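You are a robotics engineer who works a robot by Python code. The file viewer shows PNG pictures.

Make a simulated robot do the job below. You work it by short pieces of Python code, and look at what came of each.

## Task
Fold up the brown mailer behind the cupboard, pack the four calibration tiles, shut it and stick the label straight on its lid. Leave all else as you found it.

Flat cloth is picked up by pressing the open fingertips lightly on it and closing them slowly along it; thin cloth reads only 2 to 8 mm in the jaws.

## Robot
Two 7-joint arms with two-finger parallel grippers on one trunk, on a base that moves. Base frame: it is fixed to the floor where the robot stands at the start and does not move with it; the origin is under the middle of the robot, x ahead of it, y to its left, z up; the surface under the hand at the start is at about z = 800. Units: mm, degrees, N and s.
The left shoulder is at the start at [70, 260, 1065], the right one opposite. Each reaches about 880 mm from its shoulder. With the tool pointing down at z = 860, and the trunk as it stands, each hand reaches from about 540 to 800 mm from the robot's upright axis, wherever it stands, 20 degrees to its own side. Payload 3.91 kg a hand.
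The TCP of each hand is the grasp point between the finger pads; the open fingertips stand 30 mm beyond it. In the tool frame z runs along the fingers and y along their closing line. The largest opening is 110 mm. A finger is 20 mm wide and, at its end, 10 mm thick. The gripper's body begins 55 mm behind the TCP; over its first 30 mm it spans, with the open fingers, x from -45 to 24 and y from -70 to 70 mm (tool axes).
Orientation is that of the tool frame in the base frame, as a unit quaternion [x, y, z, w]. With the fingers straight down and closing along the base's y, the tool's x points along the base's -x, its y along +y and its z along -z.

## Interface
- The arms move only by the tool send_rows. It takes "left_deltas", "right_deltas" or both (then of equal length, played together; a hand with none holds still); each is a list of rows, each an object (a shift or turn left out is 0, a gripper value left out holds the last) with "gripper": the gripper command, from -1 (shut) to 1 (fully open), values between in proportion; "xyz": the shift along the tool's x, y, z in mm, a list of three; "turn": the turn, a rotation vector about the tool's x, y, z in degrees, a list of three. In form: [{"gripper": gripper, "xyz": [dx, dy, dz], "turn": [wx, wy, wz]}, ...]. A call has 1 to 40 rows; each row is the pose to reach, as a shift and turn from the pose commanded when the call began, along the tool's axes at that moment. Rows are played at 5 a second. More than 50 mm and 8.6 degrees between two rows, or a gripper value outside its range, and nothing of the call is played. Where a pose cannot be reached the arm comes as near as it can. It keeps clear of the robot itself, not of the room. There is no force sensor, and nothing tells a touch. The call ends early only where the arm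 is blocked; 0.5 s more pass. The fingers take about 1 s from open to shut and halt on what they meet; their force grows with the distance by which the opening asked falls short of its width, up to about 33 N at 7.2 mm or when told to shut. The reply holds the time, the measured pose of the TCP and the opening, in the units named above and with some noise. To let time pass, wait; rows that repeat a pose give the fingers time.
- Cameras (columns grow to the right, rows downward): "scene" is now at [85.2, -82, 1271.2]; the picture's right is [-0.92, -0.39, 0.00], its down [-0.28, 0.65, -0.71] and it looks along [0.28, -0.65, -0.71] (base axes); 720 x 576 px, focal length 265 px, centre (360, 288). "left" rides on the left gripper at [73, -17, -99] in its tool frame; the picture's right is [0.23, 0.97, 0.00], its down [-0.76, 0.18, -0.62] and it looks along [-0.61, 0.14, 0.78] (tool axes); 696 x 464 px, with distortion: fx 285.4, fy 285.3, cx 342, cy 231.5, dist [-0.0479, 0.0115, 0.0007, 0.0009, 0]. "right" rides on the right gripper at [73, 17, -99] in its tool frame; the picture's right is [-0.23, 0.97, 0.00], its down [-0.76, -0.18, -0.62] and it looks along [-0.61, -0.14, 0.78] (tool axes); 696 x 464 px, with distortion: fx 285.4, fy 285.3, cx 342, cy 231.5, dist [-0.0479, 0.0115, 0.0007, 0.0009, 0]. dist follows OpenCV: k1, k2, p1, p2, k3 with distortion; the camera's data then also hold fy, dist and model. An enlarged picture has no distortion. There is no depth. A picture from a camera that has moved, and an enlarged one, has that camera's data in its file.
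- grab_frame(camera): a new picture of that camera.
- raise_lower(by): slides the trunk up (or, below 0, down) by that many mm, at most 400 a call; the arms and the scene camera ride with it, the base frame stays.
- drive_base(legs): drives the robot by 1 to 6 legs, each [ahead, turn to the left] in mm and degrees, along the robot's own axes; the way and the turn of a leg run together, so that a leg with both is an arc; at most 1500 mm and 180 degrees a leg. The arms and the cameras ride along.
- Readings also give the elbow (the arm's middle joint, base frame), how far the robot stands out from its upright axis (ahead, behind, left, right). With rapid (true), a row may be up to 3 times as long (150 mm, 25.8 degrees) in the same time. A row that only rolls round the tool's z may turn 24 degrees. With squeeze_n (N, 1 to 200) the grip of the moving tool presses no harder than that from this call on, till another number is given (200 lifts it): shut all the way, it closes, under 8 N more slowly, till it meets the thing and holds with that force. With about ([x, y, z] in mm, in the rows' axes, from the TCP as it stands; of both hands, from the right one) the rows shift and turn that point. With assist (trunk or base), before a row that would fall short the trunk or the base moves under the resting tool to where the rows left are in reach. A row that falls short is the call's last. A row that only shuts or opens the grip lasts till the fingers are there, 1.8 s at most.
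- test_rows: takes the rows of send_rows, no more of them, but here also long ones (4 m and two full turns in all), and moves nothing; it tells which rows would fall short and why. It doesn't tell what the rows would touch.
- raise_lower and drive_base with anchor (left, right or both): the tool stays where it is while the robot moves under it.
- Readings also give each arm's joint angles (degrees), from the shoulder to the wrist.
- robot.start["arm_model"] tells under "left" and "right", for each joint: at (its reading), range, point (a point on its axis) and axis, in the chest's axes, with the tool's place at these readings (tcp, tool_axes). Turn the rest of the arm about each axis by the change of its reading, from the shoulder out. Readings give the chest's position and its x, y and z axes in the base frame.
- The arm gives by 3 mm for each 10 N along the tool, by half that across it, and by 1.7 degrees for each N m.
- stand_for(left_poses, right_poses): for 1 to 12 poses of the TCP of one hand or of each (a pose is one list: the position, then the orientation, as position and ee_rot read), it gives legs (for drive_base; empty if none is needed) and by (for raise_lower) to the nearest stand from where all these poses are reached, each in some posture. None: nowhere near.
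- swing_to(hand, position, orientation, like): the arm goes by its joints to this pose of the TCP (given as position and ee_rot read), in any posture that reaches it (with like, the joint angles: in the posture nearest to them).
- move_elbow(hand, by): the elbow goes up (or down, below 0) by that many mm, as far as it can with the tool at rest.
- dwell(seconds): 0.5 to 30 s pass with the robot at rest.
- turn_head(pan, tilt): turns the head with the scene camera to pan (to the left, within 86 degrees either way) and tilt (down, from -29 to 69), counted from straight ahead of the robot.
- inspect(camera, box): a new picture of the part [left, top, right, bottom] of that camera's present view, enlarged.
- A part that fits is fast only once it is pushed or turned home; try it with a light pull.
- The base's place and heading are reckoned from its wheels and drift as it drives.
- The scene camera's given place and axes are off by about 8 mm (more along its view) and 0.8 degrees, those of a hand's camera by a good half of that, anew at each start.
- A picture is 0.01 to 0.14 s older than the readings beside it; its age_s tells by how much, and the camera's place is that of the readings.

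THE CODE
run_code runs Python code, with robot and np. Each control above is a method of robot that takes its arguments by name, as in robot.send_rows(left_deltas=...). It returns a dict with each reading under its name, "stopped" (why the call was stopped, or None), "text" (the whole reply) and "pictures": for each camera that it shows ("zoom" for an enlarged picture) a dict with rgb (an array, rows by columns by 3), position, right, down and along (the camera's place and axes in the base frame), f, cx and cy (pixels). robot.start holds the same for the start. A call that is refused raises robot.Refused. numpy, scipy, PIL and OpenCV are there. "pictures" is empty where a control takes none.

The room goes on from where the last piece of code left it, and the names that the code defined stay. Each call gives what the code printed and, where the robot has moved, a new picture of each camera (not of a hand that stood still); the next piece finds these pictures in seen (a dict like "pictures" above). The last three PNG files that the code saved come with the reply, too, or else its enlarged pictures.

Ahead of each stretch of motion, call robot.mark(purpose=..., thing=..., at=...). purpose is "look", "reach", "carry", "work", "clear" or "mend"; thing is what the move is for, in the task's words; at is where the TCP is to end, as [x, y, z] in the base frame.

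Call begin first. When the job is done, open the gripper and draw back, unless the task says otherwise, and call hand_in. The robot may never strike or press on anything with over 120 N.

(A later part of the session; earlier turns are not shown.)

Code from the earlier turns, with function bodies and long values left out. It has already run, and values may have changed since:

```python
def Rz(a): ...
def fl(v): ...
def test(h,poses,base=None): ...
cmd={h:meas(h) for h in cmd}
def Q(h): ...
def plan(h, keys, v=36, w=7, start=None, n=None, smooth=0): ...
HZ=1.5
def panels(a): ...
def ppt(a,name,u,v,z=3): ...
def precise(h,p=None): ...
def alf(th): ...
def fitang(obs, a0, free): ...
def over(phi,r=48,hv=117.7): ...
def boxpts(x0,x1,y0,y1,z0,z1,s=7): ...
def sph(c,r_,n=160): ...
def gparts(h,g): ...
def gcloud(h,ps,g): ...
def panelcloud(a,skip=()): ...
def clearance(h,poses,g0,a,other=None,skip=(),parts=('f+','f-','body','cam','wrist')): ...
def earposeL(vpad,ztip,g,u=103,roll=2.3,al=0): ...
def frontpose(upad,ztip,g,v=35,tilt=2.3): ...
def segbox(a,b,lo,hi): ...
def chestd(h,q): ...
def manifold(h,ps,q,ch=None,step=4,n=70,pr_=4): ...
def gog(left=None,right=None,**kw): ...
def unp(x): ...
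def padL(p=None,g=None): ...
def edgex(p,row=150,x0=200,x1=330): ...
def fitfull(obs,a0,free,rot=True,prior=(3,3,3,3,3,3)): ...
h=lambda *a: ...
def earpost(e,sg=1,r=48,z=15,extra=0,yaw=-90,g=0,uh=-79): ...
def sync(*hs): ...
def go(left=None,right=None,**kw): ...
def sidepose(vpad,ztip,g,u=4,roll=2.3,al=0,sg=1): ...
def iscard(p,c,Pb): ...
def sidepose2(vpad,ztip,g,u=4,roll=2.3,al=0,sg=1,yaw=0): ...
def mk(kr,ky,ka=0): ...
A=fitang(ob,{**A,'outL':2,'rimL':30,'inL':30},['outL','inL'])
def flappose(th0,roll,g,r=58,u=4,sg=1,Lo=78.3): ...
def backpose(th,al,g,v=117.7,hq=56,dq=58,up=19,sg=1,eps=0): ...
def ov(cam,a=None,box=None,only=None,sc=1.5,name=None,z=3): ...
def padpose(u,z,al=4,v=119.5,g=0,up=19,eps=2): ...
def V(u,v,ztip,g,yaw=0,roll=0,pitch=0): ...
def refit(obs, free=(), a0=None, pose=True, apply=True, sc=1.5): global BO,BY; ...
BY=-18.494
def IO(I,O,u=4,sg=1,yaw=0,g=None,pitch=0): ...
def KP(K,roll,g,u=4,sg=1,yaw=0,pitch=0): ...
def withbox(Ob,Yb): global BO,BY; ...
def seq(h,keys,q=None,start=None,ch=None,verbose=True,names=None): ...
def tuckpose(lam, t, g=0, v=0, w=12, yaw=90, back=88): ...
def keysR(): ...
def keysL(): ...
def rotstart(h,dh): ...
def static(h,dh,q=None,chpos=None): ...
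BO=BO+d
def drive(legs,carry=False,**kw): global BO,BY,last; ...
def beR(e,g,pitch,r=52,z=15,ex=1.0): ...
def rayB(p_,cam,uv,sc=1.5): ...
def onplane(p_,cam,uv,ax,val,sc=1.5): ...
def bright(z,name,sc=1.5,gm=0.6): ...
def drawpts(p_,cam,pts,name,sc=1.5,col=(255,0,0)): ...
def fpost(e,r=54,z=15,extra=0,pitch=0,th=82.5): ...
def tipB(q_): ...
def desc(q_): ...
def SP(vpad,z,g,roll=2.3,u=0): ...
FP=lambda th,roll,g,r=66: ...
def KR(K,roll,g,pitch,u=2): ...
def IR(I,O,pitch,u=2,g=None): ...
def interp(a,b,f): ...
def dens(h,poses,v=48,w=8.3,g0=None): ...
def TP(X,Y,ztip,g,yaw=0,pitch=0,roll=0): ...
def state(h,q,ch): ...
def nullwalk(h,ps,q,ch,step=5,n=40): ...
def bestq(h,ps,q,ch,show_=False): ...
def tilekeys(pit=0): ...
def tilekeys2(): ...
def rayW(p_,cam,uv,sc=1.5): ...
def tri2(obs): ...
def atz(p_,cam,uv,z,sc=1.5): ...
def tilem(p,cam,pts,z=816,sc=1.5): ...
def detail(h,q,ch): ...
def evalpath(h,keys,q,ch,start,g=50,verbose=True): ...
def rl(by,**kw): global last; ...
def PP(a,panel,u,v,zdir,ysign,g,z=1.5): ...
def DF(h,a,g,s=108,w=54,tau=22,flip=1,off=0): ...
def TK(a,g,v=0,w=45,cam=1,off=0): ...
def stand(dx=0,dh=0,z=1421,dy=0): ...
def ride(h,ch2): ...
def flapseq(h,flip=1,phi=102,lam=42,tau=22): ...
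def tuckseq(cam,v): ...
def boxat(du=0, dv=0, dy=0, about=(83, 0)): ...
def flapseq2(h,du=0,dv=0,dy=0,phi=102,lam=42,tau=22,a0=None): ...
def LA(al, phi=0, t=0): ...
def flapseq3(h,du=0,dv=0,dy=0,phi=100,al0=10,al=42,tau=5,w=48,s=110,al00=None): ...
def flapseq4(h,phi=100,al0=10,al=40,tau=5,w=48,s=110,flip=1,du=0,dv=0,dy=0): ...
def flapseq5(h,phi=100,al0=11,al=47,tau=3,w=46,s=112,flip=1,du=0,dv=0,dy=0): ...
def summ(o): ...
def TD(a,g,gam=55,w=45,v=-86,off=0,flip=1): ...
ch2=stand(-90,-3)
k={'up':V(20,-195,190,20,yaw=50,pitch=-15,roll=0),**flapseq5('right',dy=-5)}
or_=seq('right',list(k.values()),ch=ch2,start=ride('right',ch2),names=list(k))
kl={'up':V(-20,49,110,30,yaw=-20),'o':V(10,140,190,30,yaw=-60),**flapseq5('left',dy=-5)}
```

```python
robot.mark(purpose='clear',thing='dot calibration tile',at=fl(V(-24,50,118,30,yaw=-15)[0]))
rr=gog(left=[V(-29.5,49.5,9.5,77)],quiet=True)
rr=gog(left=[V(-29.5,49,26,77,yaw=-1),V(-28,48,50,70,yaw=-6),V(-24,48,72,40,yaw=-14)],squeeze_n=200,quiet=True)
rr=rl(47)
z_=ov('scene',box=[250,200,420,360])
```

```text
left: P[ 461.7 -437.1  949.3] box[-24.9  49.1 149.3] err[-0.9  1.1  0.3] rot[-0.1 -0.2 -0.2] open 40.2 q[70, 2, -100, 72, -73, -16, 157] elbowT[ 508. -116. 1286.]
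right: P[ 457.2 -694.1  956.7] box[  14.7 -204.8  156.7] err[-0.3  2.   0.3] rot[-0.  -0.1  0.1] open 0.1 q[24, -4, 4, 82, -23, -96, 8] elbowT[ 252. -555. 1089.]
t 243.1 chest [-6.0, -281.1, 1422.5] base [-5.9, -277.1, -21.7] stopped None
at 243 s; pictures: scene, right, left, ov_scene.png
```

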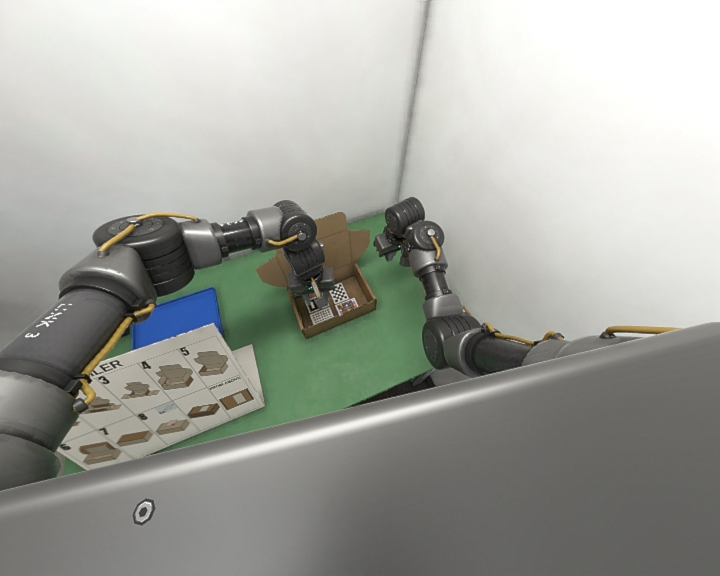

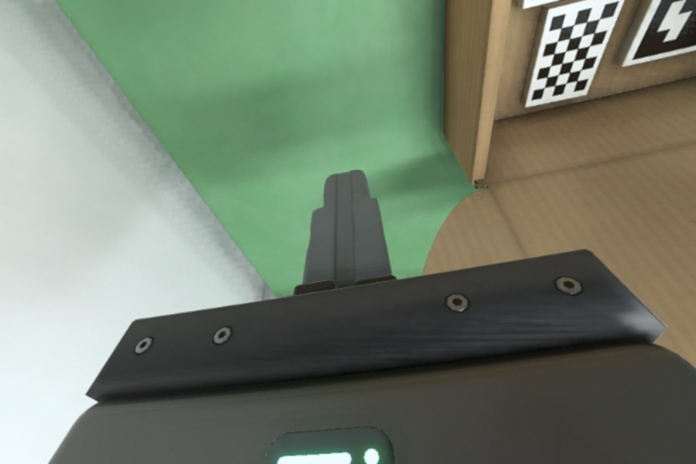

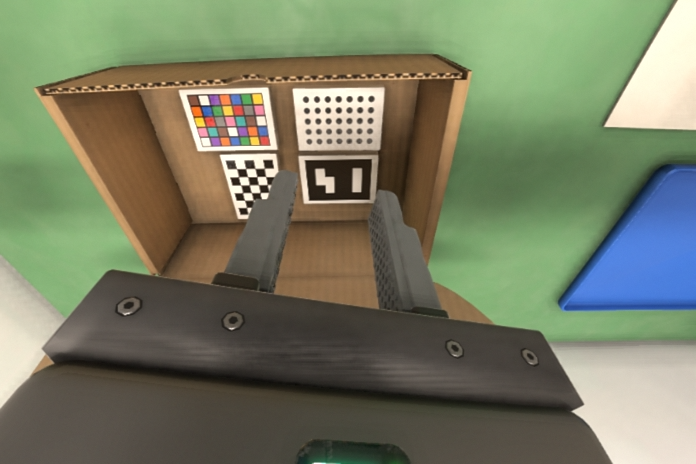

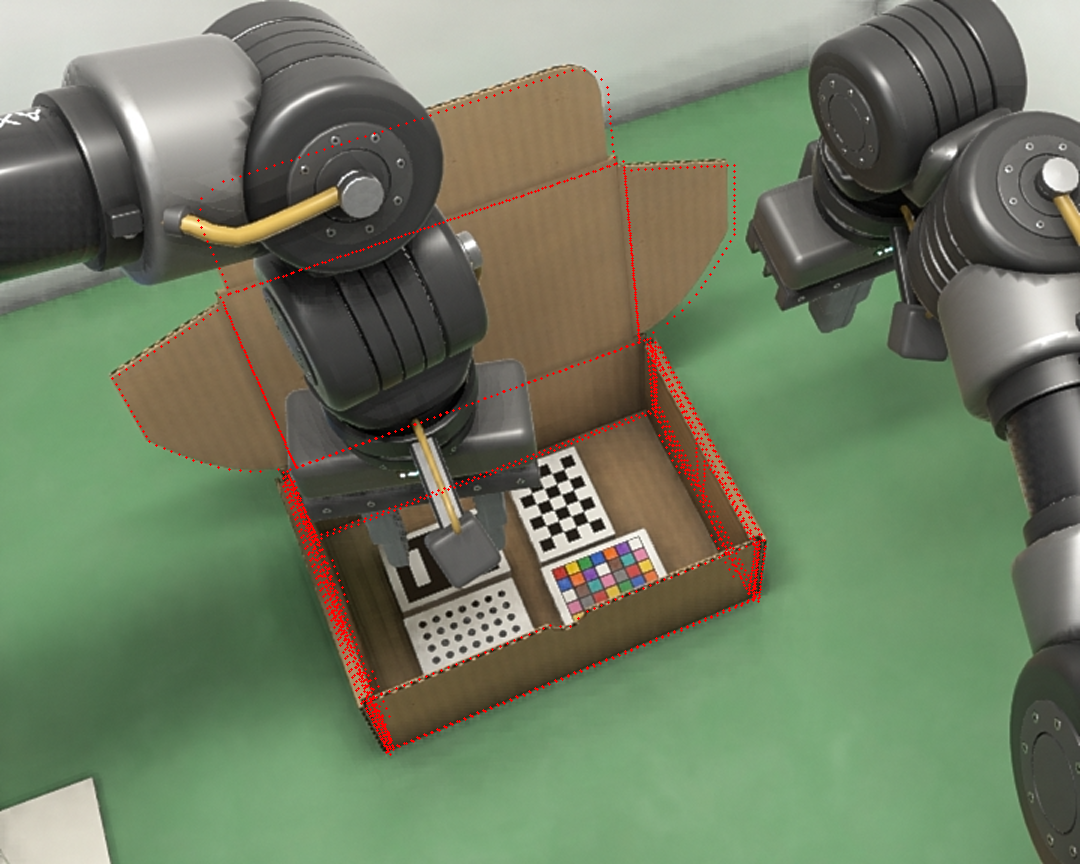

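```python
def chain(psi,t,H=(79.,76.8)):
    C=np.array(H)+150*np.array([-np.cos(np.radians(psi)),np.sin(np.radians(psi))]); de=np.radians(t-psi)
    return C,np.array([-np.cos(de),-np.sin(de)]),np.array([-np.sin(de),np.cos(de)])
def PUSH(psi,t,p=35,w=58,g=70,v=5,off=0,H=(79.,76.8)):
    # fingertip front corner pinned at w on the tuck's outer face; rear corner takes over 20 mm nearer the crease
    C,d,n=chain(psi,t,H); x=np.array([-np.cos(np.radians(p)),-np.sin(np.radians(p))])
    if t-psi<p: tip=C+d*w+n*(1.5+off)-10*x
    else: tip=C+d*(w-20)+n*(1.5+off)+10*x
    return V(tip[0],v,tip[1],g,pitch=-p)
ch2=stand(-90,-3,z=1423)
kr={'up':V(20,-195,190,20,yaw=50,pitch=-15,roll=0),**flapseq5('right',dy=-5)}
kl={'o':V(10,140,190,30,yaw=-60),**flapseq5('left',dy=-5)}
with withbox(*boxat(0,0,-5)):
    kl.update({'side':V(-40,165,150,10,yaw=-30,pitch=-30),'rimup':V(0,135,110,0,yaw=-85,roll=-15),'rim':V(0,124,78,0,yaw=-85,roll=-15)})
    kr.update({'r_o':V(-100,-130,190,20,pitch=-45),'r_up':V(-90,-100,250,60,pitch=-30),'p0':PUSH(43,0,p=25),'p1':PUSH(32,30,p=30),'p2':PUSH(28,70,p=35),'p3':PUSH(27,106,p=38),'low':PUSH(8,90,p=45),'top':V(-35,5,130,70,pitch=-20),'shut':V(-45,5,80,70,pitch=-15)})
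ol=seq('left',list(kl.values()),ch=ch2,start=ride('left',ch2),names=list(kl))
or_=seq('right',list(kr.values()),ch=ch2,start=ride('right',ch2),names=list(kr))
print(desc(kl['rim']))
```

```text
l o [83, 13, -108, 68, -69, 1, 101] e 0.0 wall 360 back 237 cup 361 board 71 table 209 trunk 91
l pre [86, 0, -132, 28, -64, 40, 52] e 0.0 wall 465 back 139 cup 363 board 80 table 275 trunk 95
l pin [82, -2, -137, 24, -59, 43, 55] e 0.1 wall 463 back 140 cup 386 board 142 table 262 trunk 89
l lean [81, 19, -105, 71, -64, -12, 67] e 0.0 wall 486 back 165 cup 326 board 74 table 255 trunk 108
l phi35 [77, 20, -98, 76, -68, -20, 102] e 0.1 wall 472 back 216 cup 318 board 46 table 251 trunk 125
l phi70 [73, 17, -91, 76, -73, -27, 137] e 0.0 wall 439 back 245 cup 321 board 54 table 251 trunk 118
l phi100 [71, 13, -86, 71, -77, -30, 163] e 0.0 wall 416 back 274 cup 341 board 109 table 253 trunk 108
l al24 [67, 16, -91, 85, -73, -48, 172] e 0.1 wall 417 back 305 cup 341 board 89 table 212 trunk 109
l al36 [64, 16, -99, 91, -64, -64, 170] e 0.1 wall 422 back 348 cup 335 board 80 table 163 trunk 106
l al47 [63, 14, -113, 92, -49, -76, 168] e 0.0 wall 427 back 373 cup 338 board 76 table 114 trunk 100
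l out [55, 17, -98, 98, -61, -85, 167] e 0.0 wall 429 back 382 cup 324 board 75 table 125 trunk 98
l side [69, 24, -102, 99, -67, -52, 141] e 0.1 wall 441 back 344 cup 285 board 36 table 146 trunk 105
l rimup [75, 20, -112, 66, -47, 5, 63] e 0.1 wall 489 back 231 cup 261 board 8 table 185 trunk 123
l rim [71, 16, -113, 59, -45, 7, 61] e 0.0 wall 499 back 232 cup 327 board 69 table 153 trunk 113
r up [42, -3, 1, 62, -42, -89, -21] e 0.1 wall 86 back 252 cup 859 board 405 table 212 trunk 34
r pre [55, -4, -2, 43, -55, -85, -46] e 0.0 wall 87 back 211 cup 871 board 406 table 262 trunk 51
r pin [55, -3, -9, 36, -46, -77, -51] e 0.0 wall 99 back 204 cup 873 board 403 table 255 trunk 69
r lean [55, -3, -9, 36, -46, -77, -51] e 0.0 wall 103 back 204 cup 873 board 403 table 255 trunk 70
r phi35 [43, -6, -3, 58, -39, -88, -24] e 0.0 wall 106 back 210 cup 860 board 365 table 251 trunk 44
r phi70 [36, -8, -9, 69, -21, -92, 1] e 0.0 wall 135 back 248 cup 825 board 327 table 251 trunk 28
r phi100 [35, -9, -17, 71, -4, -93, 24] e 0.0 wall 158 back 288 cup 799 board 305 table 251 trunk 24
r al24 [25, -3, -25, 85, -3, -82, 27] e 0.0 wall 141 back 312 cup 797 board 295 table 212 trunk 25
r al36 [20, 7, -37, 90, 3, -67, 30] e 0.1 wall 93 back 356 cup 797 board 294 table 163 trunk 41
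r al47 [18, 13, -50, 90, 19, -52, 28] e 0.0 wall 64 back 391 cup 798 board 294 table 114 trunk 63
r out [16, 15, -52, 97, 24, -57, 25] e 0.0 wall 52 back 417 cup 796 board 293 table 125 trunk 73
r r_o [14, 20, -48, 113, 19, -72, 24] e 0.0 wall 26 back 446 cup 805 board 307 table 166 trunk 83
r r_up [20, 4, -34, 113, 10, -100, 15] e 0.0 wall 77 back 427 cup 787 board 300 table 226 trunk 46
r p0 [28, -5, -45, 95, 10, -98, 26] e 0.0 wall 124 back 385 cup 685 board 190 table 224 trunk 22
r p1 [24, 3, -56, 98, 13, -88, 35] e 0.0 wall 121 back 406 cup 682 board 185 table 208 trunk 30
r p2 [25, 6, -65, 91, 17, -75, 40] e 0.0 wall 104 back 429 cup 682 board 180 table 149 trunk 44
r p3 [26, 5, -66, 85, 18, -69, 41] e 0.0 wall 105 back 416 cup 682 board 179 table 126 trunk 45
r low [25, 6, -78, 77, 30, -56, 44] e 0.0 wall 102 back 427 cup 681 board 177 table 60 trunk 47
r top [28, -9, -37, 74, -6, -84, 34] e 0.0 wall 110 back 347 cup 683 board 179 table 95 trunk 15
r shut [28, -10, -35, 64, -7, -79, 33] e 0.0 wall 184 back 347 cup 687 board 187 table 155 trunk 11
tipc [ 11.1 130.8  78. ] z [-0.  -0.3 -1. ] y [ 1. -0. -0.] g 0 f+ [ 11.1 130.8  78. ] f- [ 11.1 130.8  78. ]
at 243 s; pictures: none, as the robot has not moved
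```

```python
robot.mark(purpose='reach',thing='dust flaps of the mailer lid',at=fl(kl['pin'][0]))
for f in (0.33,0.66,1):
    s_=stand(-90*f,-3*f,z=1423); print(static('left',-3*f,chpos=s_[0]),static('right',-3*f,chpos=s_[0]))
rr=drive([[-90,-3]]); sync()
z_=ov('scene',box=[250,160,410,310])
```

```text
[350. 294. 386. 132. 198.] [ 97. 304. 861. 413. 206.]
[347. 325. 384. 134. 198.] [ 93. 339. 859. 413. 206.]
[344. 356. 383. 139. 198.] [ 90. 374. 857. 415. 206.]
left: P[ 371.6 -427.   947.9] box[-115.4   43.7  147.9] err[-0.2  3.5 -1.1] rot[ 0.   0.2 -0. ] open 40.2 q[70, 2, -100, 72, -73, -16, 157] elbowT[ 428. -124. 1286.]
right: P[ 355.4 -683.3  955.4] box[ -87.5 -211.6  155.4] err[ 2.6  4.7 -1. ] rot[-0.2 -0.3  0.2] open 0.1 q[24, -4, 4, 82, -23, -96, 8] elbowT[ 151. -547. 1090.]
t 244.8 chest [-87.0, -247.1, 1421.9] base [-87.7, -244.1, -24.8] stopped None
at 245 s; pictures: scene, right, left, ov_scene.png
```

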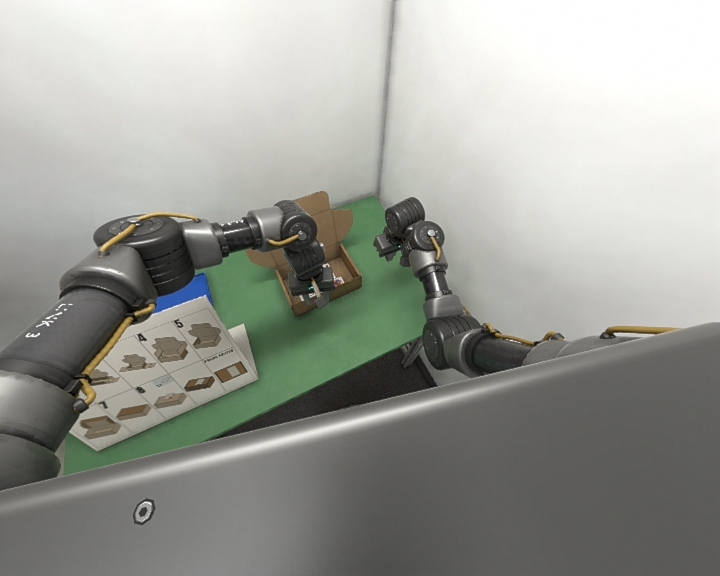

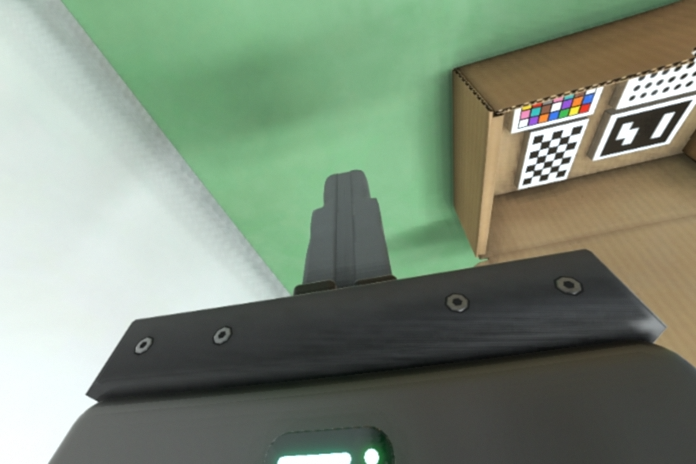

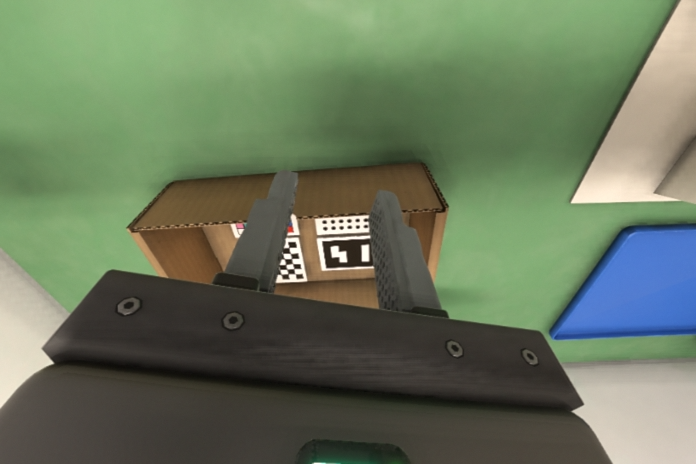

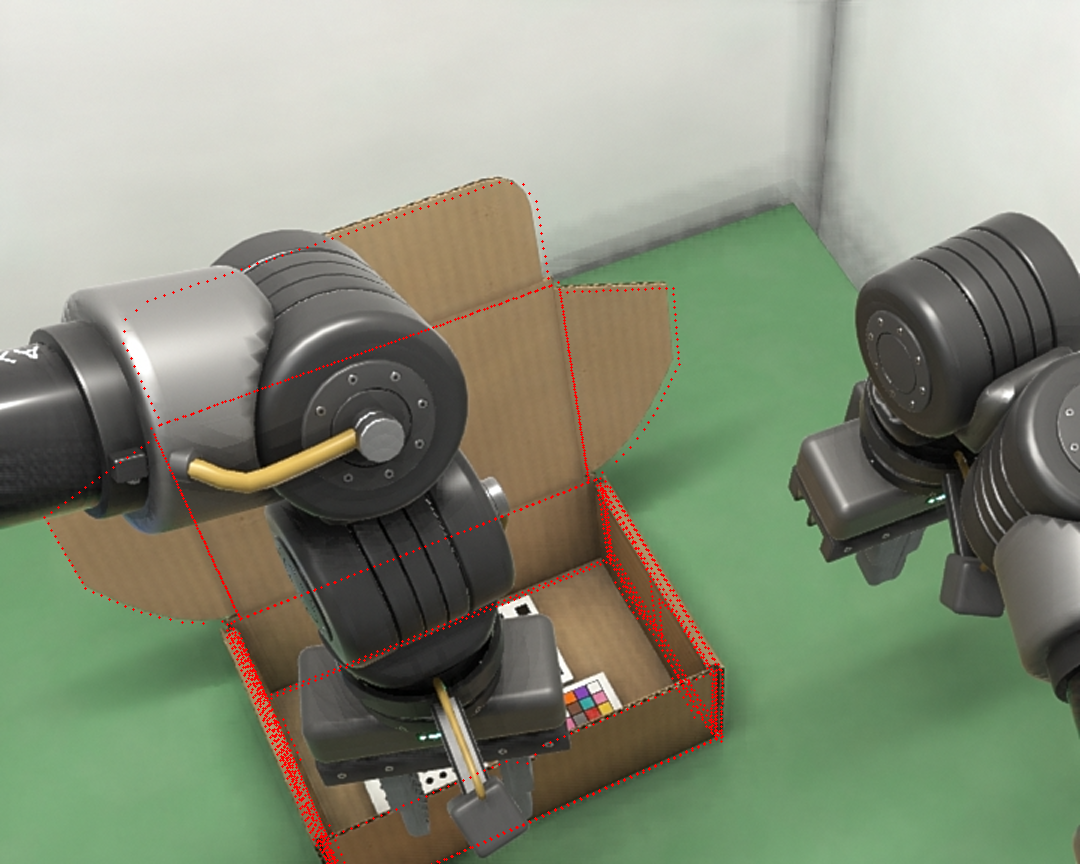

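```python
kl={'o':V(-10,120,195,30,yaw=-55),'o2':V(55,152,225,26,yaw=-85),**flapseq5('left',dy=-5)}
kr={'up':V(-20,-185,195,20,yaw=50,pitch=-14),**flapseq5('right',dy=-5)}
print(test('left',list(kl.values())))
print(test('right',list(kr.values())))
ol=seq('left',list(kl.values()),names=list(kl)); or_=seq('right',list(kr.values()),names=list(kr))
pL=plan('left',[kl['o'],kl['o2'],kl['pre']],v=36,w=7.5,smooth=1); pR=plan('right',[kr['up'],kr['pre']],n=len(pL),smooth=1)
print(len(pL)); clearance('left',pL,40,A); clearance('right',pR,0,A); clearance('right',[kr['pre']]*3,24,[LA(-5),LA(3),LA(11)])
for k in('pin','phi35','phi70','phi100'): print(k,desc(kl[k]))
```

```text
every row is in reach
every row is in reach
l o [83, 12, -105, 71, -72, -2, 110] e 0.0 wall 362 back 258 cup 363 board 90 table 209 trunk 92
l o2 [89, 11, -114, 60, -68, 11, 71] e 0.1 wall 448 back 190 cup 362 board 85 table 280 trunk 114
l pre [86, 0, -130, 28, -66, 38, 51] e 0.0 wall 466 back 139 cup 370 board 135 table 296 trunk 95
l pin [82, -2, -135, 23, -61, 41, 53] e 0.1 wall 463 back 140 cup 385 board 142 table 262 trunk 89
l lean [80, 19, -103, 72, -65, -13, 67] e 0.0 wall 488 back 165 cup 324 board 74 table 255 trunk 108
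l phi35 [76, 20, -95, 77, -70, -21, 102] e 0.1 wall 472 back 216 cup 316 board 46 table 251 trunk 124
l phi70 [72, 17, -89, 76, -75, -28, 137] e 0.0 wall 439 back 245 cup 319 board 54 table 251 trunk 117
l phi100 [70, 13, -85, 71, -78, -31, 163] e 0.0 wall 416 back 272 cup 340 board 109 table 253 trunk 107
l al24 [66, 16, -90, 85, -74, -49, 172] e 0.1 wall 417 back 303 cup 340 board 89 table 212 trunk 108
l al36 [63, 16, -98, 92, -66, -65, 170] e 0.1 wall 422 back 348 cup 333 board 80 table 163 trunk 105
l al47 [63, 14, -112, 92, -50, -77, 168] e 0.0 wall 427 back 373 cup 336 board 76 table 114 trunk 99
l out [54, 17, -97, 98, -62, -86, 166] e 0.0 wall 429 back 382 cup 322 board 71 table 125 trunk 96
r up [35, -8, 8, 76, -44, -99, -25] e 0.0 wall 96 back 290 cup 847 board 396 table 211 trunk 31
r pre [53, -5, 1, 46, -52, -88, -50] e 0.0 wall 98 back 211 cup 850 board 397 table 257 trunk 35
r pin [54, -4, -7, 39, -45, -79, -53] e 0.0 wall 102 back 204 cup 870 board 403 table 255 trunk 66
r lean [54, -4, -7, 39, -45, -79, -53] e 0.0 wall 105 back 204 cup 871 board 403 table 255 trunk 67
r phi35 [42, -7, -2, 60, -35, -90, -28] e 0.0 wall 109 back 210 cup 854 board 365 table 251 trunk 41
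r phi70 [35, -8, -9, 71, -17, -93, -3] e 0.0 wall 140 back 248 cup 825 board 327 table 250 trunk 27
r phi100 [34, -9, -18, 72, 0, -93, 21] e 0.0 wall 161 back 288 cup 799 board 305 table 248 trunk 23
r al24 [24, -3, -25, 85, 1, -83, 24] e 0.0 wall 145 back 312 cup 797 board 295 table 212 trunk 24
r al36 [18, 6, -35, 91, 6, -68, 25] e 0.1 wall 102 back 356 cup 797 board 294 table 163 trunk 40
r al47 [16, 12, -47, 90, 19, -52, 24] e 0.0 wall 74 back 391 cup 798 board 294 table 114 trunk 61
r out [14, 14, -49, 98, 24, -56, 22] e 0.0 wall 64 back 417 cup 796 board 293 table 125 trunk 70
11
left {'f+': (15, 'dfL', 9), 'f-': (20, 'dfL', 10), 'body': (35, 'tuck', 7), 'table': (216, 'body', 0), 'cam': (140, 'tuck', 9), 'wrist': (80, 'tuck', 9)}
right {'f+': (59, 'dfR', 10), 'f-': (31, 'dfR', 10), 'body': (49, 'tuck', 10), 'table': (214, 'body', 0), 'cam': (161, 'tuck', 10), 'wrist': (105, 'tuck', 10)}
right {'f+': (20, 'dfR', 2), 'f-': (18, 'dfR', 1), 'body': (43, 'tuck', 2), 'table': (292, 'body', 2), 'cam': (141, 'tuck', 2), 'wrist': (81, 'tuck', 2)}
pin tipc [ 93.8 156.5 188.2] z [-0.1 -0.1 -1. ] y [ 1.   0.  -0.1] g 0 f+ [ 93.8 156.5 188.2] f- [ 93.8 156.5 188.2]
phi35 tipc [ 35.1 149.7 181.9] z [ 0.2 -0.1 -1. ] y [0.8 0.6 0.2] g 0 f+ [ 35.1 149.7 181.9] f- [ 35.1 149.7 181.9]
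phi70 tipc [ 21.9 130.2 178.7] z [ 0.2 -0.  -1. ] y [0.4 0.9 0.1] g 0 f+ [ 21.9 130.2 178.7] f- [ 21.9 130.2 178.7]
phi100 tipc [ 21.2 108.3 178.3] z [ 0.2 -0.  -1. ] y [-0.1  1.  -0. ] g 0 f+ [ 21.2 108.3 178.3] f- [ 21.2 108.3 178.3]
at 245 s; pictures: scene
```

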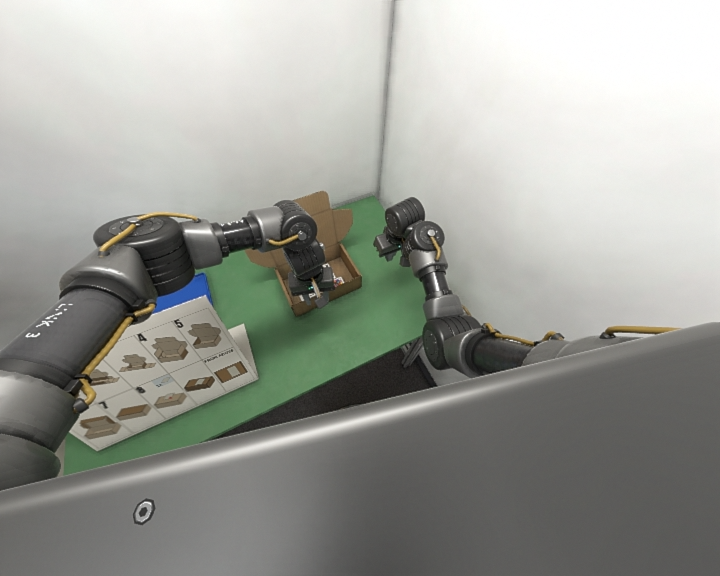

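```python
rr=gog(left=pL,right=pR); precise('left'); precise('right'); print(static('left',0),static('right',0))
pl=ov('left',only=['dfL','lid','tuck','outL','rimL','back']); pr=ov('right',only=['dfR','lid','tuck','outR','rimR','back'])
z_=ov('scene',box=[225,165,405,325])
```

```text
left: P[ 601.6 -349.9 1057.3] box[ 98.  159.  257.3] err[-1.8 -0.9  4.5] rot[ 0.   0.1 -0. ] open 24.1 q[88, 1, -132, 33, -63, 39, 55] elbowT[ 453. -123. 1385.]
right: P[ 492.7 -654.9 1054.4] box[  42.9 -160.1  254.4] err[-1.1 -0.2  3.8] rot[-0.2 -0.2 -0.1] open 24.0 q[53, -6, 1, 47, -52, -89, -50] elbowT[ 287. -569. 1220.]
t 248.3 chest [-90.0, -247.0, 1421.2] base [-87.6, -244.1, -24.8] stopped None
["left joints allow a turn about the tool's z of: [240.0, -130.0]", "right joints allow a turn about the tool's z of: [360.0, -230.0]"]
left true-cmd (box) [-2.32, -0.43, 2.34] rot [-0.14, 0.09, 0.09] box [ 97.5 159.5 255.2]
right true-cmd (box) [-1.91, -0.08, 2.81] rot [-0.27, -0.13, -0.14] box [  42.2 -160.   253.5]
[467. 142. 382. 157. 300.] [101. 213. 870. 408. 292.]
at 248 s; pictures: scene, right, left, ov_left.png, ov_right.png, ov_scene.png
```

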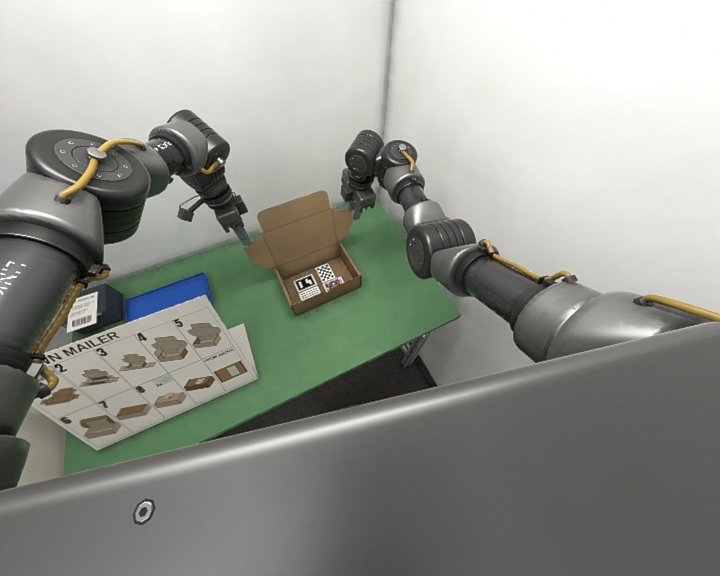

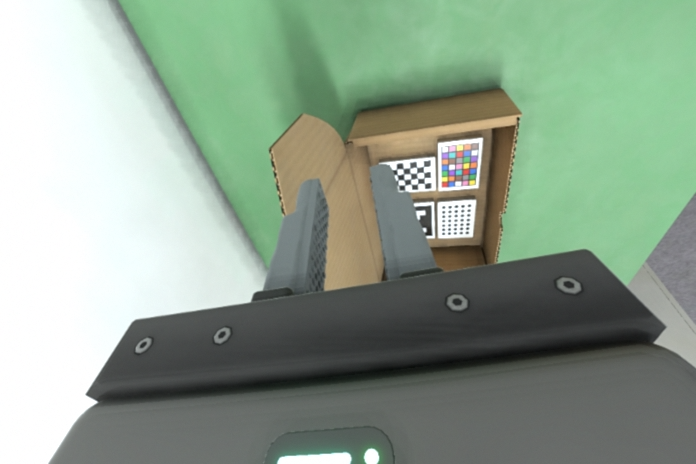

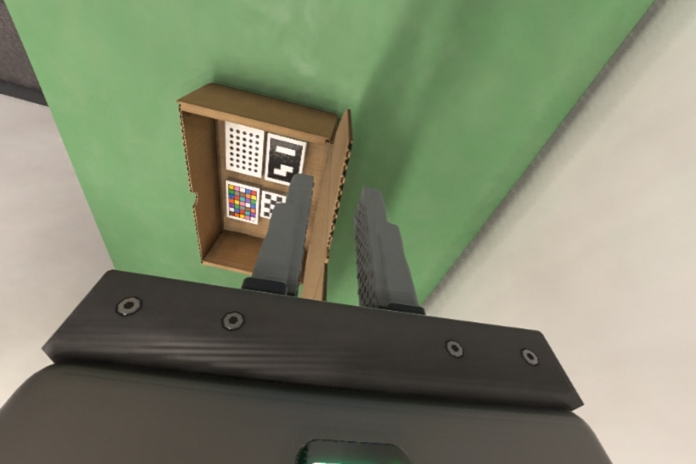

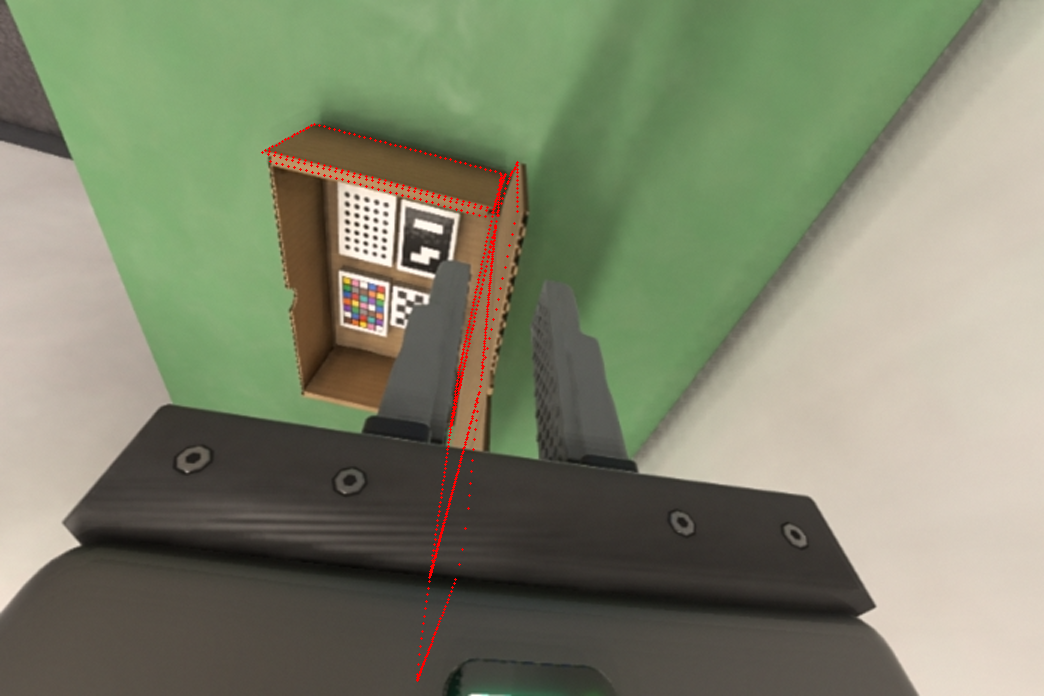

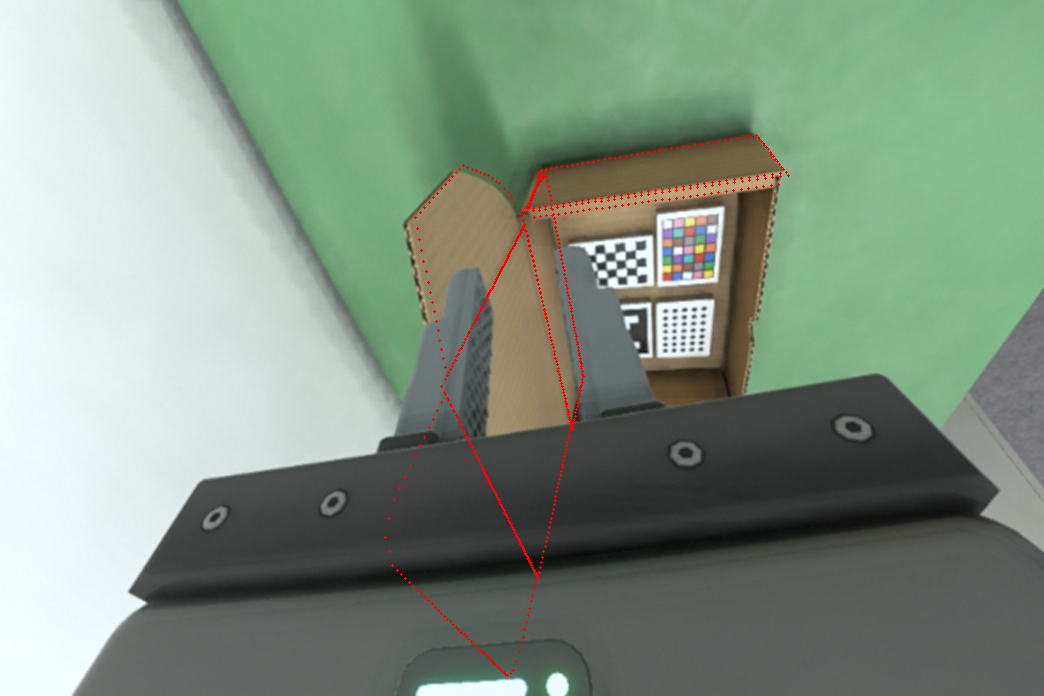

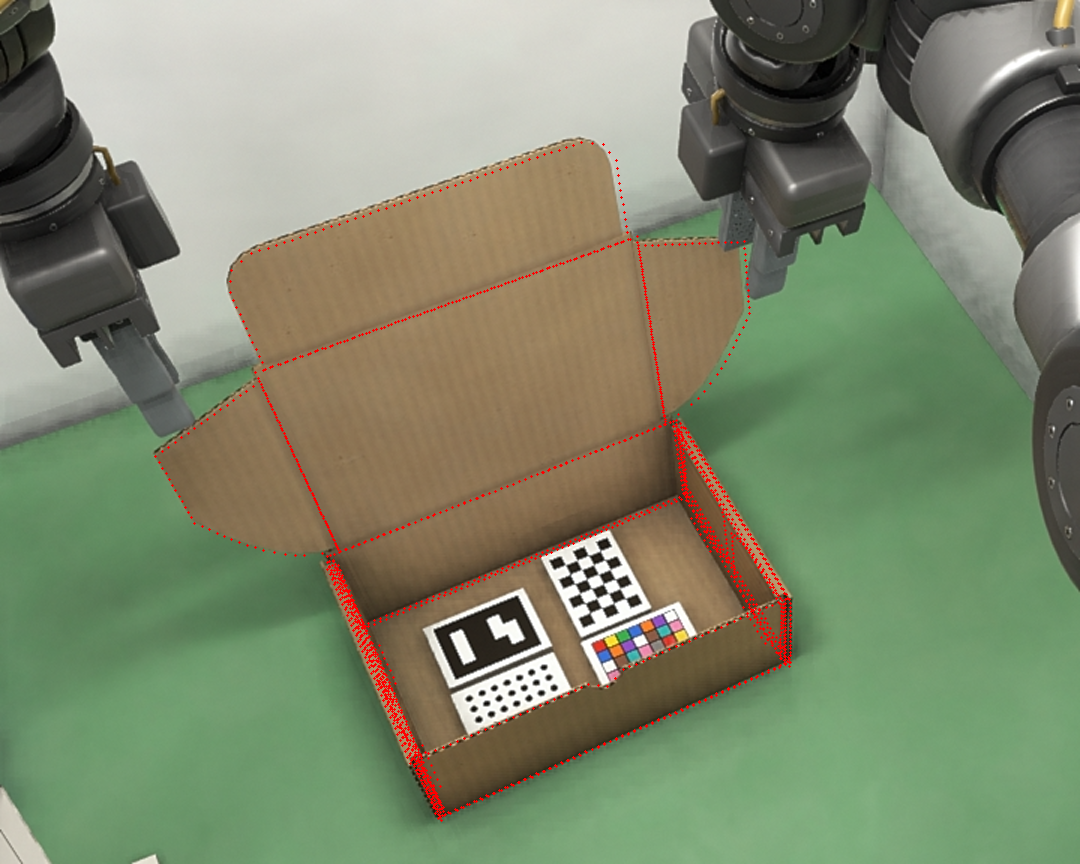

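```python
zl=ov('left',box=[160,70,440,290],only=['dfL','outL','rimL'],name='a.png'); zr=ov('right',box=[250,70,540,270],only=['dfR','outR','rimR'],name='b.png')
```

```text
at 248 s; pictures: a.png, b.png
```

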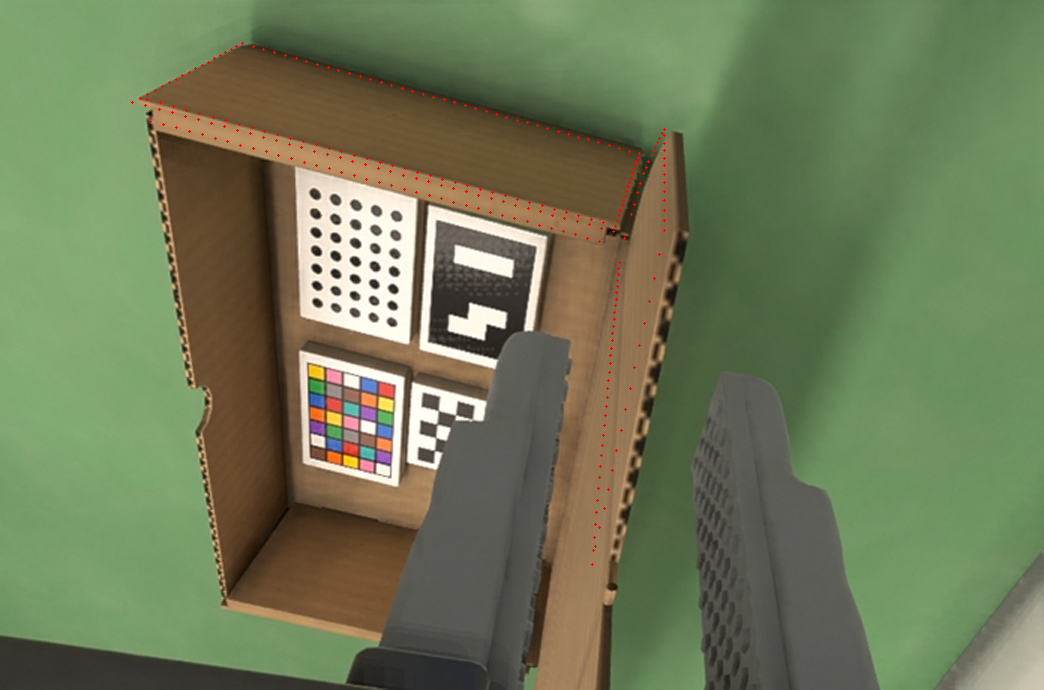

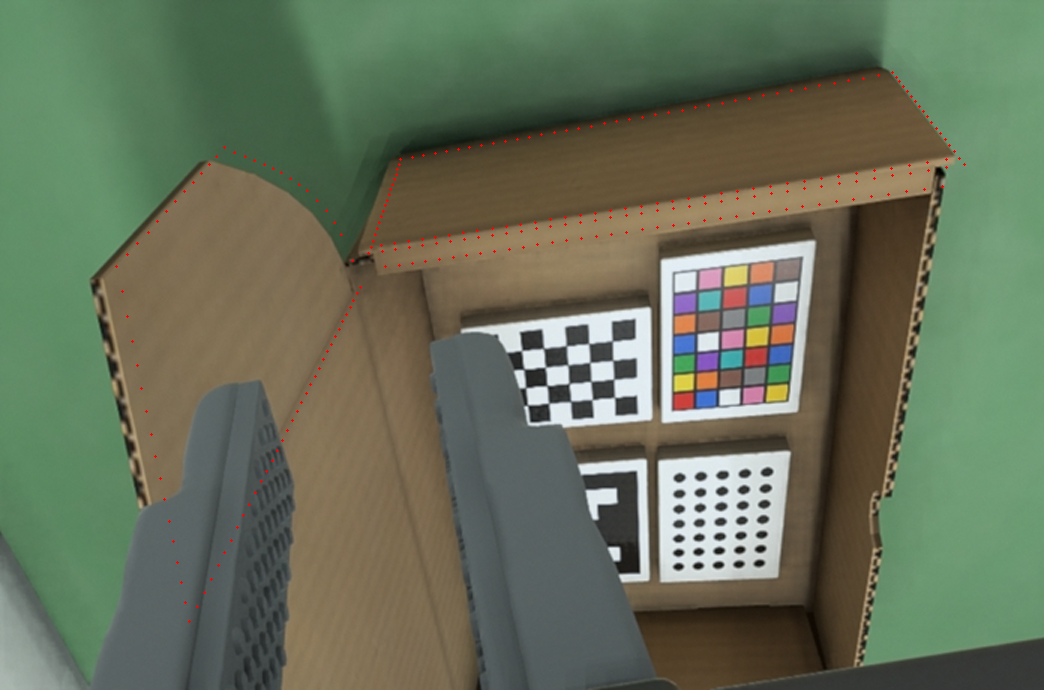

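```python
obs=[('left',zl,'dfL',272,176,3,(678,230)),('left',zl,'dfL',217,176,3,(671,131)),('right',zr,'dfR',272,-176,3,(102,279)),('right',zr,'dfR',217,-176,3,(211,162)),
('left',zl,'outL',-78,196.3,0,(139,100)),('left',zl,'outL',78,196.3,0,(620,229)),('right',zr,'outR',-78,-196.3,0,(955,156)),('right',zr,'outR',78,-196.3,0,(358,250))]
A['lid']=0
refit(obs,free=('lid',),apply=True)
print(A, HZ)
for hh,pz,uv,vv in(('left',zl,(683,231),176),('right',zr,(97,280),-176)): print(hh,onplane(pz,hh,uv,2,ppt(A,'dfL',272,176,1.5)[2]).round(1),ppt(A,'df'+hh[0].upper(),272,vv,1.5).round(1))
```

```text
shift u,v,yaw [2.7 0.2 0.2] {'lid': -0.1} res [-0.5, 0.1, 0.6, -0.6, -0.5, -1.5, -0.4, -2.3, -0.6, -2.4, 0.5, -2.2, -0.9, -0.7, -0.6, -1.0]
{'ebR': 90, 'ebL': 88, 'front': 90.81326007534597, 'efL': np.float64(86.99380647222353), 'efR': 90, 'outL': 90, 'rimL': 89, 'inL': 91, 'back': 84.74644019076351, 'rimR': 86, 'inR': 94, 'outR': 90, 'lid': -0.07245354390362449} 1.5
left [ 94.4 176.2 196.2] [ 94.6 176.  196.2]
right [  94.3 -174.5  196.2] [  94.6 -176.   196.2]
at 248 s; pictures: none, as the robot has not moved
```

```python
sync()
FS=dict(s=112,w=46,tau=3)
a0={**A,'dfL':0,'dfR':0,'tuck':0}
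ps=[DF('left',a0,20,off=22,**FS),DF('left',a0,16,off=9,**FS),DF('left',a0,14,off=0,**FS)]
rr=gog(left=ps); precise('left')
pl=ov('left',box=[200,70,480,290],only=['dfL','outL','rimL'],name='a.png')
```

```text
left: P[ 603.3 -351.4 1019. ] box[ 97.9 157.3 219. ] err[ 1.3 -0.8  1. ] rot[ 0.4 -0.  -0.4] open 14.1 q[82, -3, -140, 24, -57, 46, 58] elbowT[ 441. -144. 1349.]
right: P[ 492.8 -654.6 1054.5] box[  39.7 -160.2  254.5] err[0.8 0.1 1. ] rot[ 0.  -0.   0.1] open 24.0 q[53, -6, 1, 47, -52, -89, -50] elbowT[ 287. -569. 1220.]
t 249.6 chest [-89.9, -246.7, 1421.2] base [-87.6, -244.1, -24.8] stopped None
["left joints allow a turn about the tool's z of: [240.0, -120.0]"]
left true-cmd (box) [-0.1, -1.62, 0.89] rot [0.27, 0.0, -0.31] box [ 96.5 156.5 218.9]
at 250 s; pictures: scene, left, a.png
```

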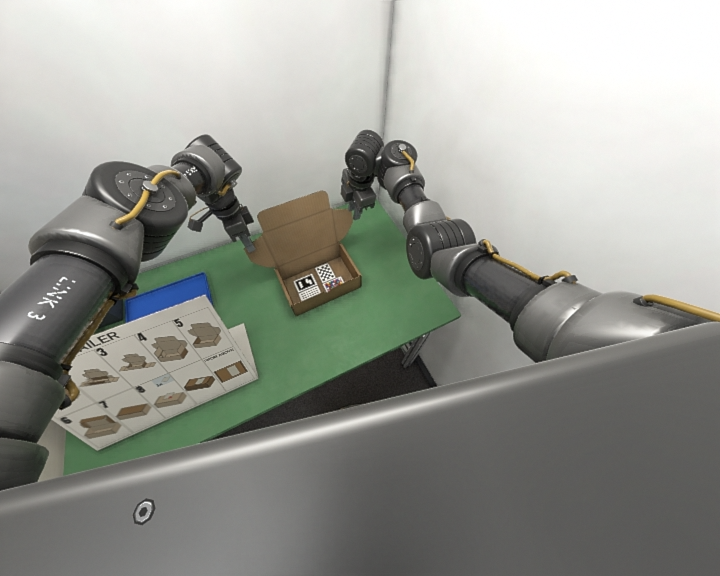

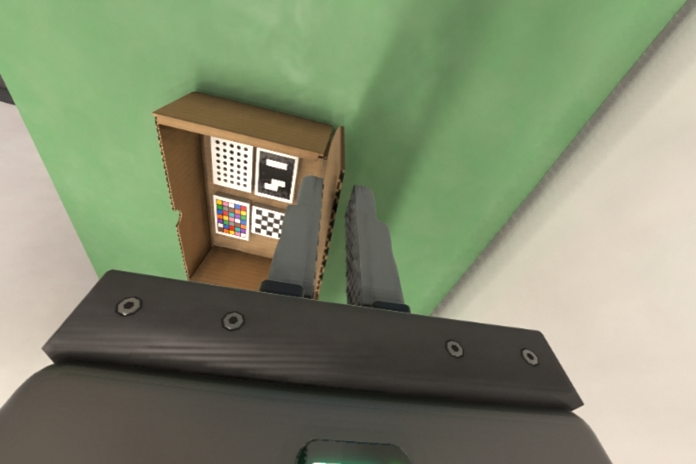

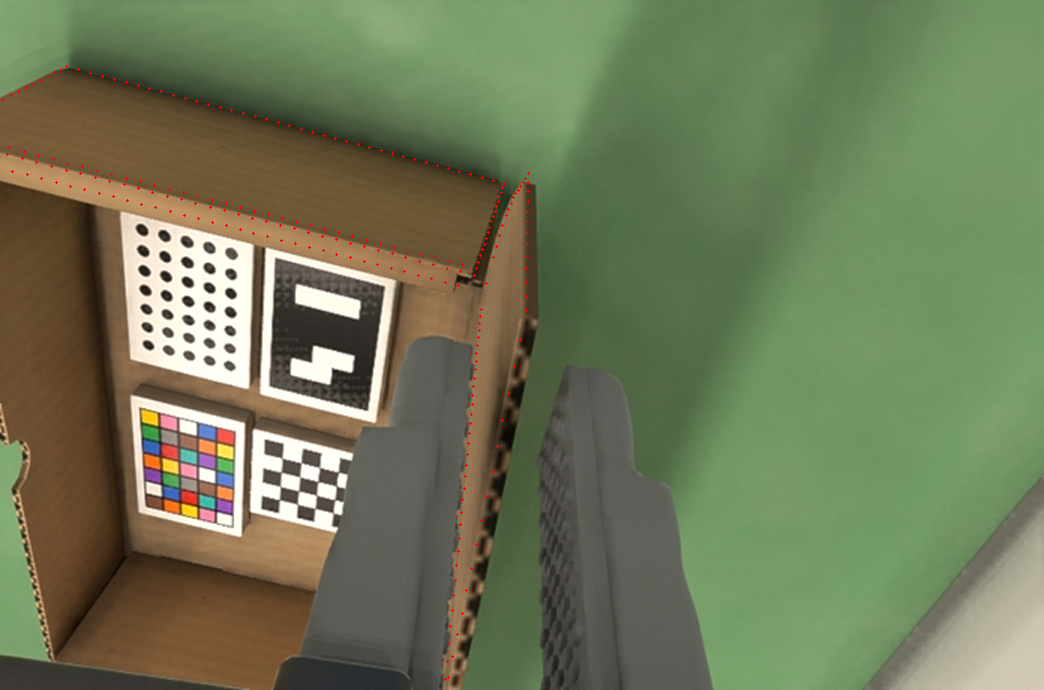

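```python
sync('left')
def inpanel(a,panel,ps):
    T_=panels(a)[0][panel]; X=np.linalg.inv(T_)@np.r_[tipB(ps),1]; Rl=T_[:3,:3].T@Rz(BY).T@ps[1]; return X[:3],Rl
def frompanel(a,panel,X,Rl,g=0,dz=0):
    T_=panels(a)[0][panel]; tip=(T_@np.r_[X,1])[:3]+[0,0,dz]; Rw=Rz(BY)@T_[:3,:3]@Rl
    return (BO+Rz(BY)@tip-Rw[:,2]*30,Rw,g)
XL,RL_=inpanel(a0,'dfL',cmd['left']); print(XL)
XL[2]=1.5; RL_=inpanel(a0,'dfL',DF('left',a0,0,**FS))[1]
robot.mark(purpose='work',thing='left dust flap and lid of the mailer',at=fl(frompanel(LA(11),'dfL',XL,RL_)[0]))
rr=gog(left=[frompanel(a0,'dfL',XL,RL_)],squeeze_n=28,quiet=True)
ps=[frompanel(LA(al),'dfL',XL,RL_,dz=dz) for al,dz in((-3.5,-0.8),(-1,-1.2),(2,-1.3),(5,-1.3),(8,-1.3),(10,-1.3),(11,-1.3))]
rr=gog(left=ps); precise('left'); precise('right')
A.update(LA(11))
pl=ov('left',only=['dfL','lid','outL','rimL','back']); pr=ov('right',only=['dfR','lid','outR','rimR','back'])
z_=ov('scene',box=[225,165,405,325])
```

```text
[264.9 155.    1.7]
left: P[ 556.7 -342.3 1018.1] box[ 50.4 158.4 218.1] err[-0.1  1.8  2.2] rot[ 0.2 -0.1  0.3] open 1.7 q[83, 18, -107, 71, -63, -10, 69] elbowT[ 466.  -23. 1364.]
right: P[ 492.4 -654.5 1054.8] box[  39.2 -160.1  254.8] err[0.4 0.2 1.3] rot[ 0.  -0.   0.1] open 24.0 q[53, -6, 1, 47, -52, -89, -50] elbowT[ 285. -564. 1218.]
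t 252.2 chest [-90.5, -246.6, 1420.8] base [-87.7, -244.1, -24.8] stopped None
["left joints allow a turn about the tool's z of: [260.0, -120.0]"]
left true-cmd (box) [0.68, 2.69, 1.22] rot [0.12, -0.07, 0.38] box [ 51.2 159.3 217.1]
right true-cmd (box) [-0.43, 0.41, 0.31] rot [-0.01, -0.04, 0.0] box [  38.4 -159.9  253.8]
at 252 s; pictures: scene, left, ov_left.png, ov_right.png, ov_scene.png
```

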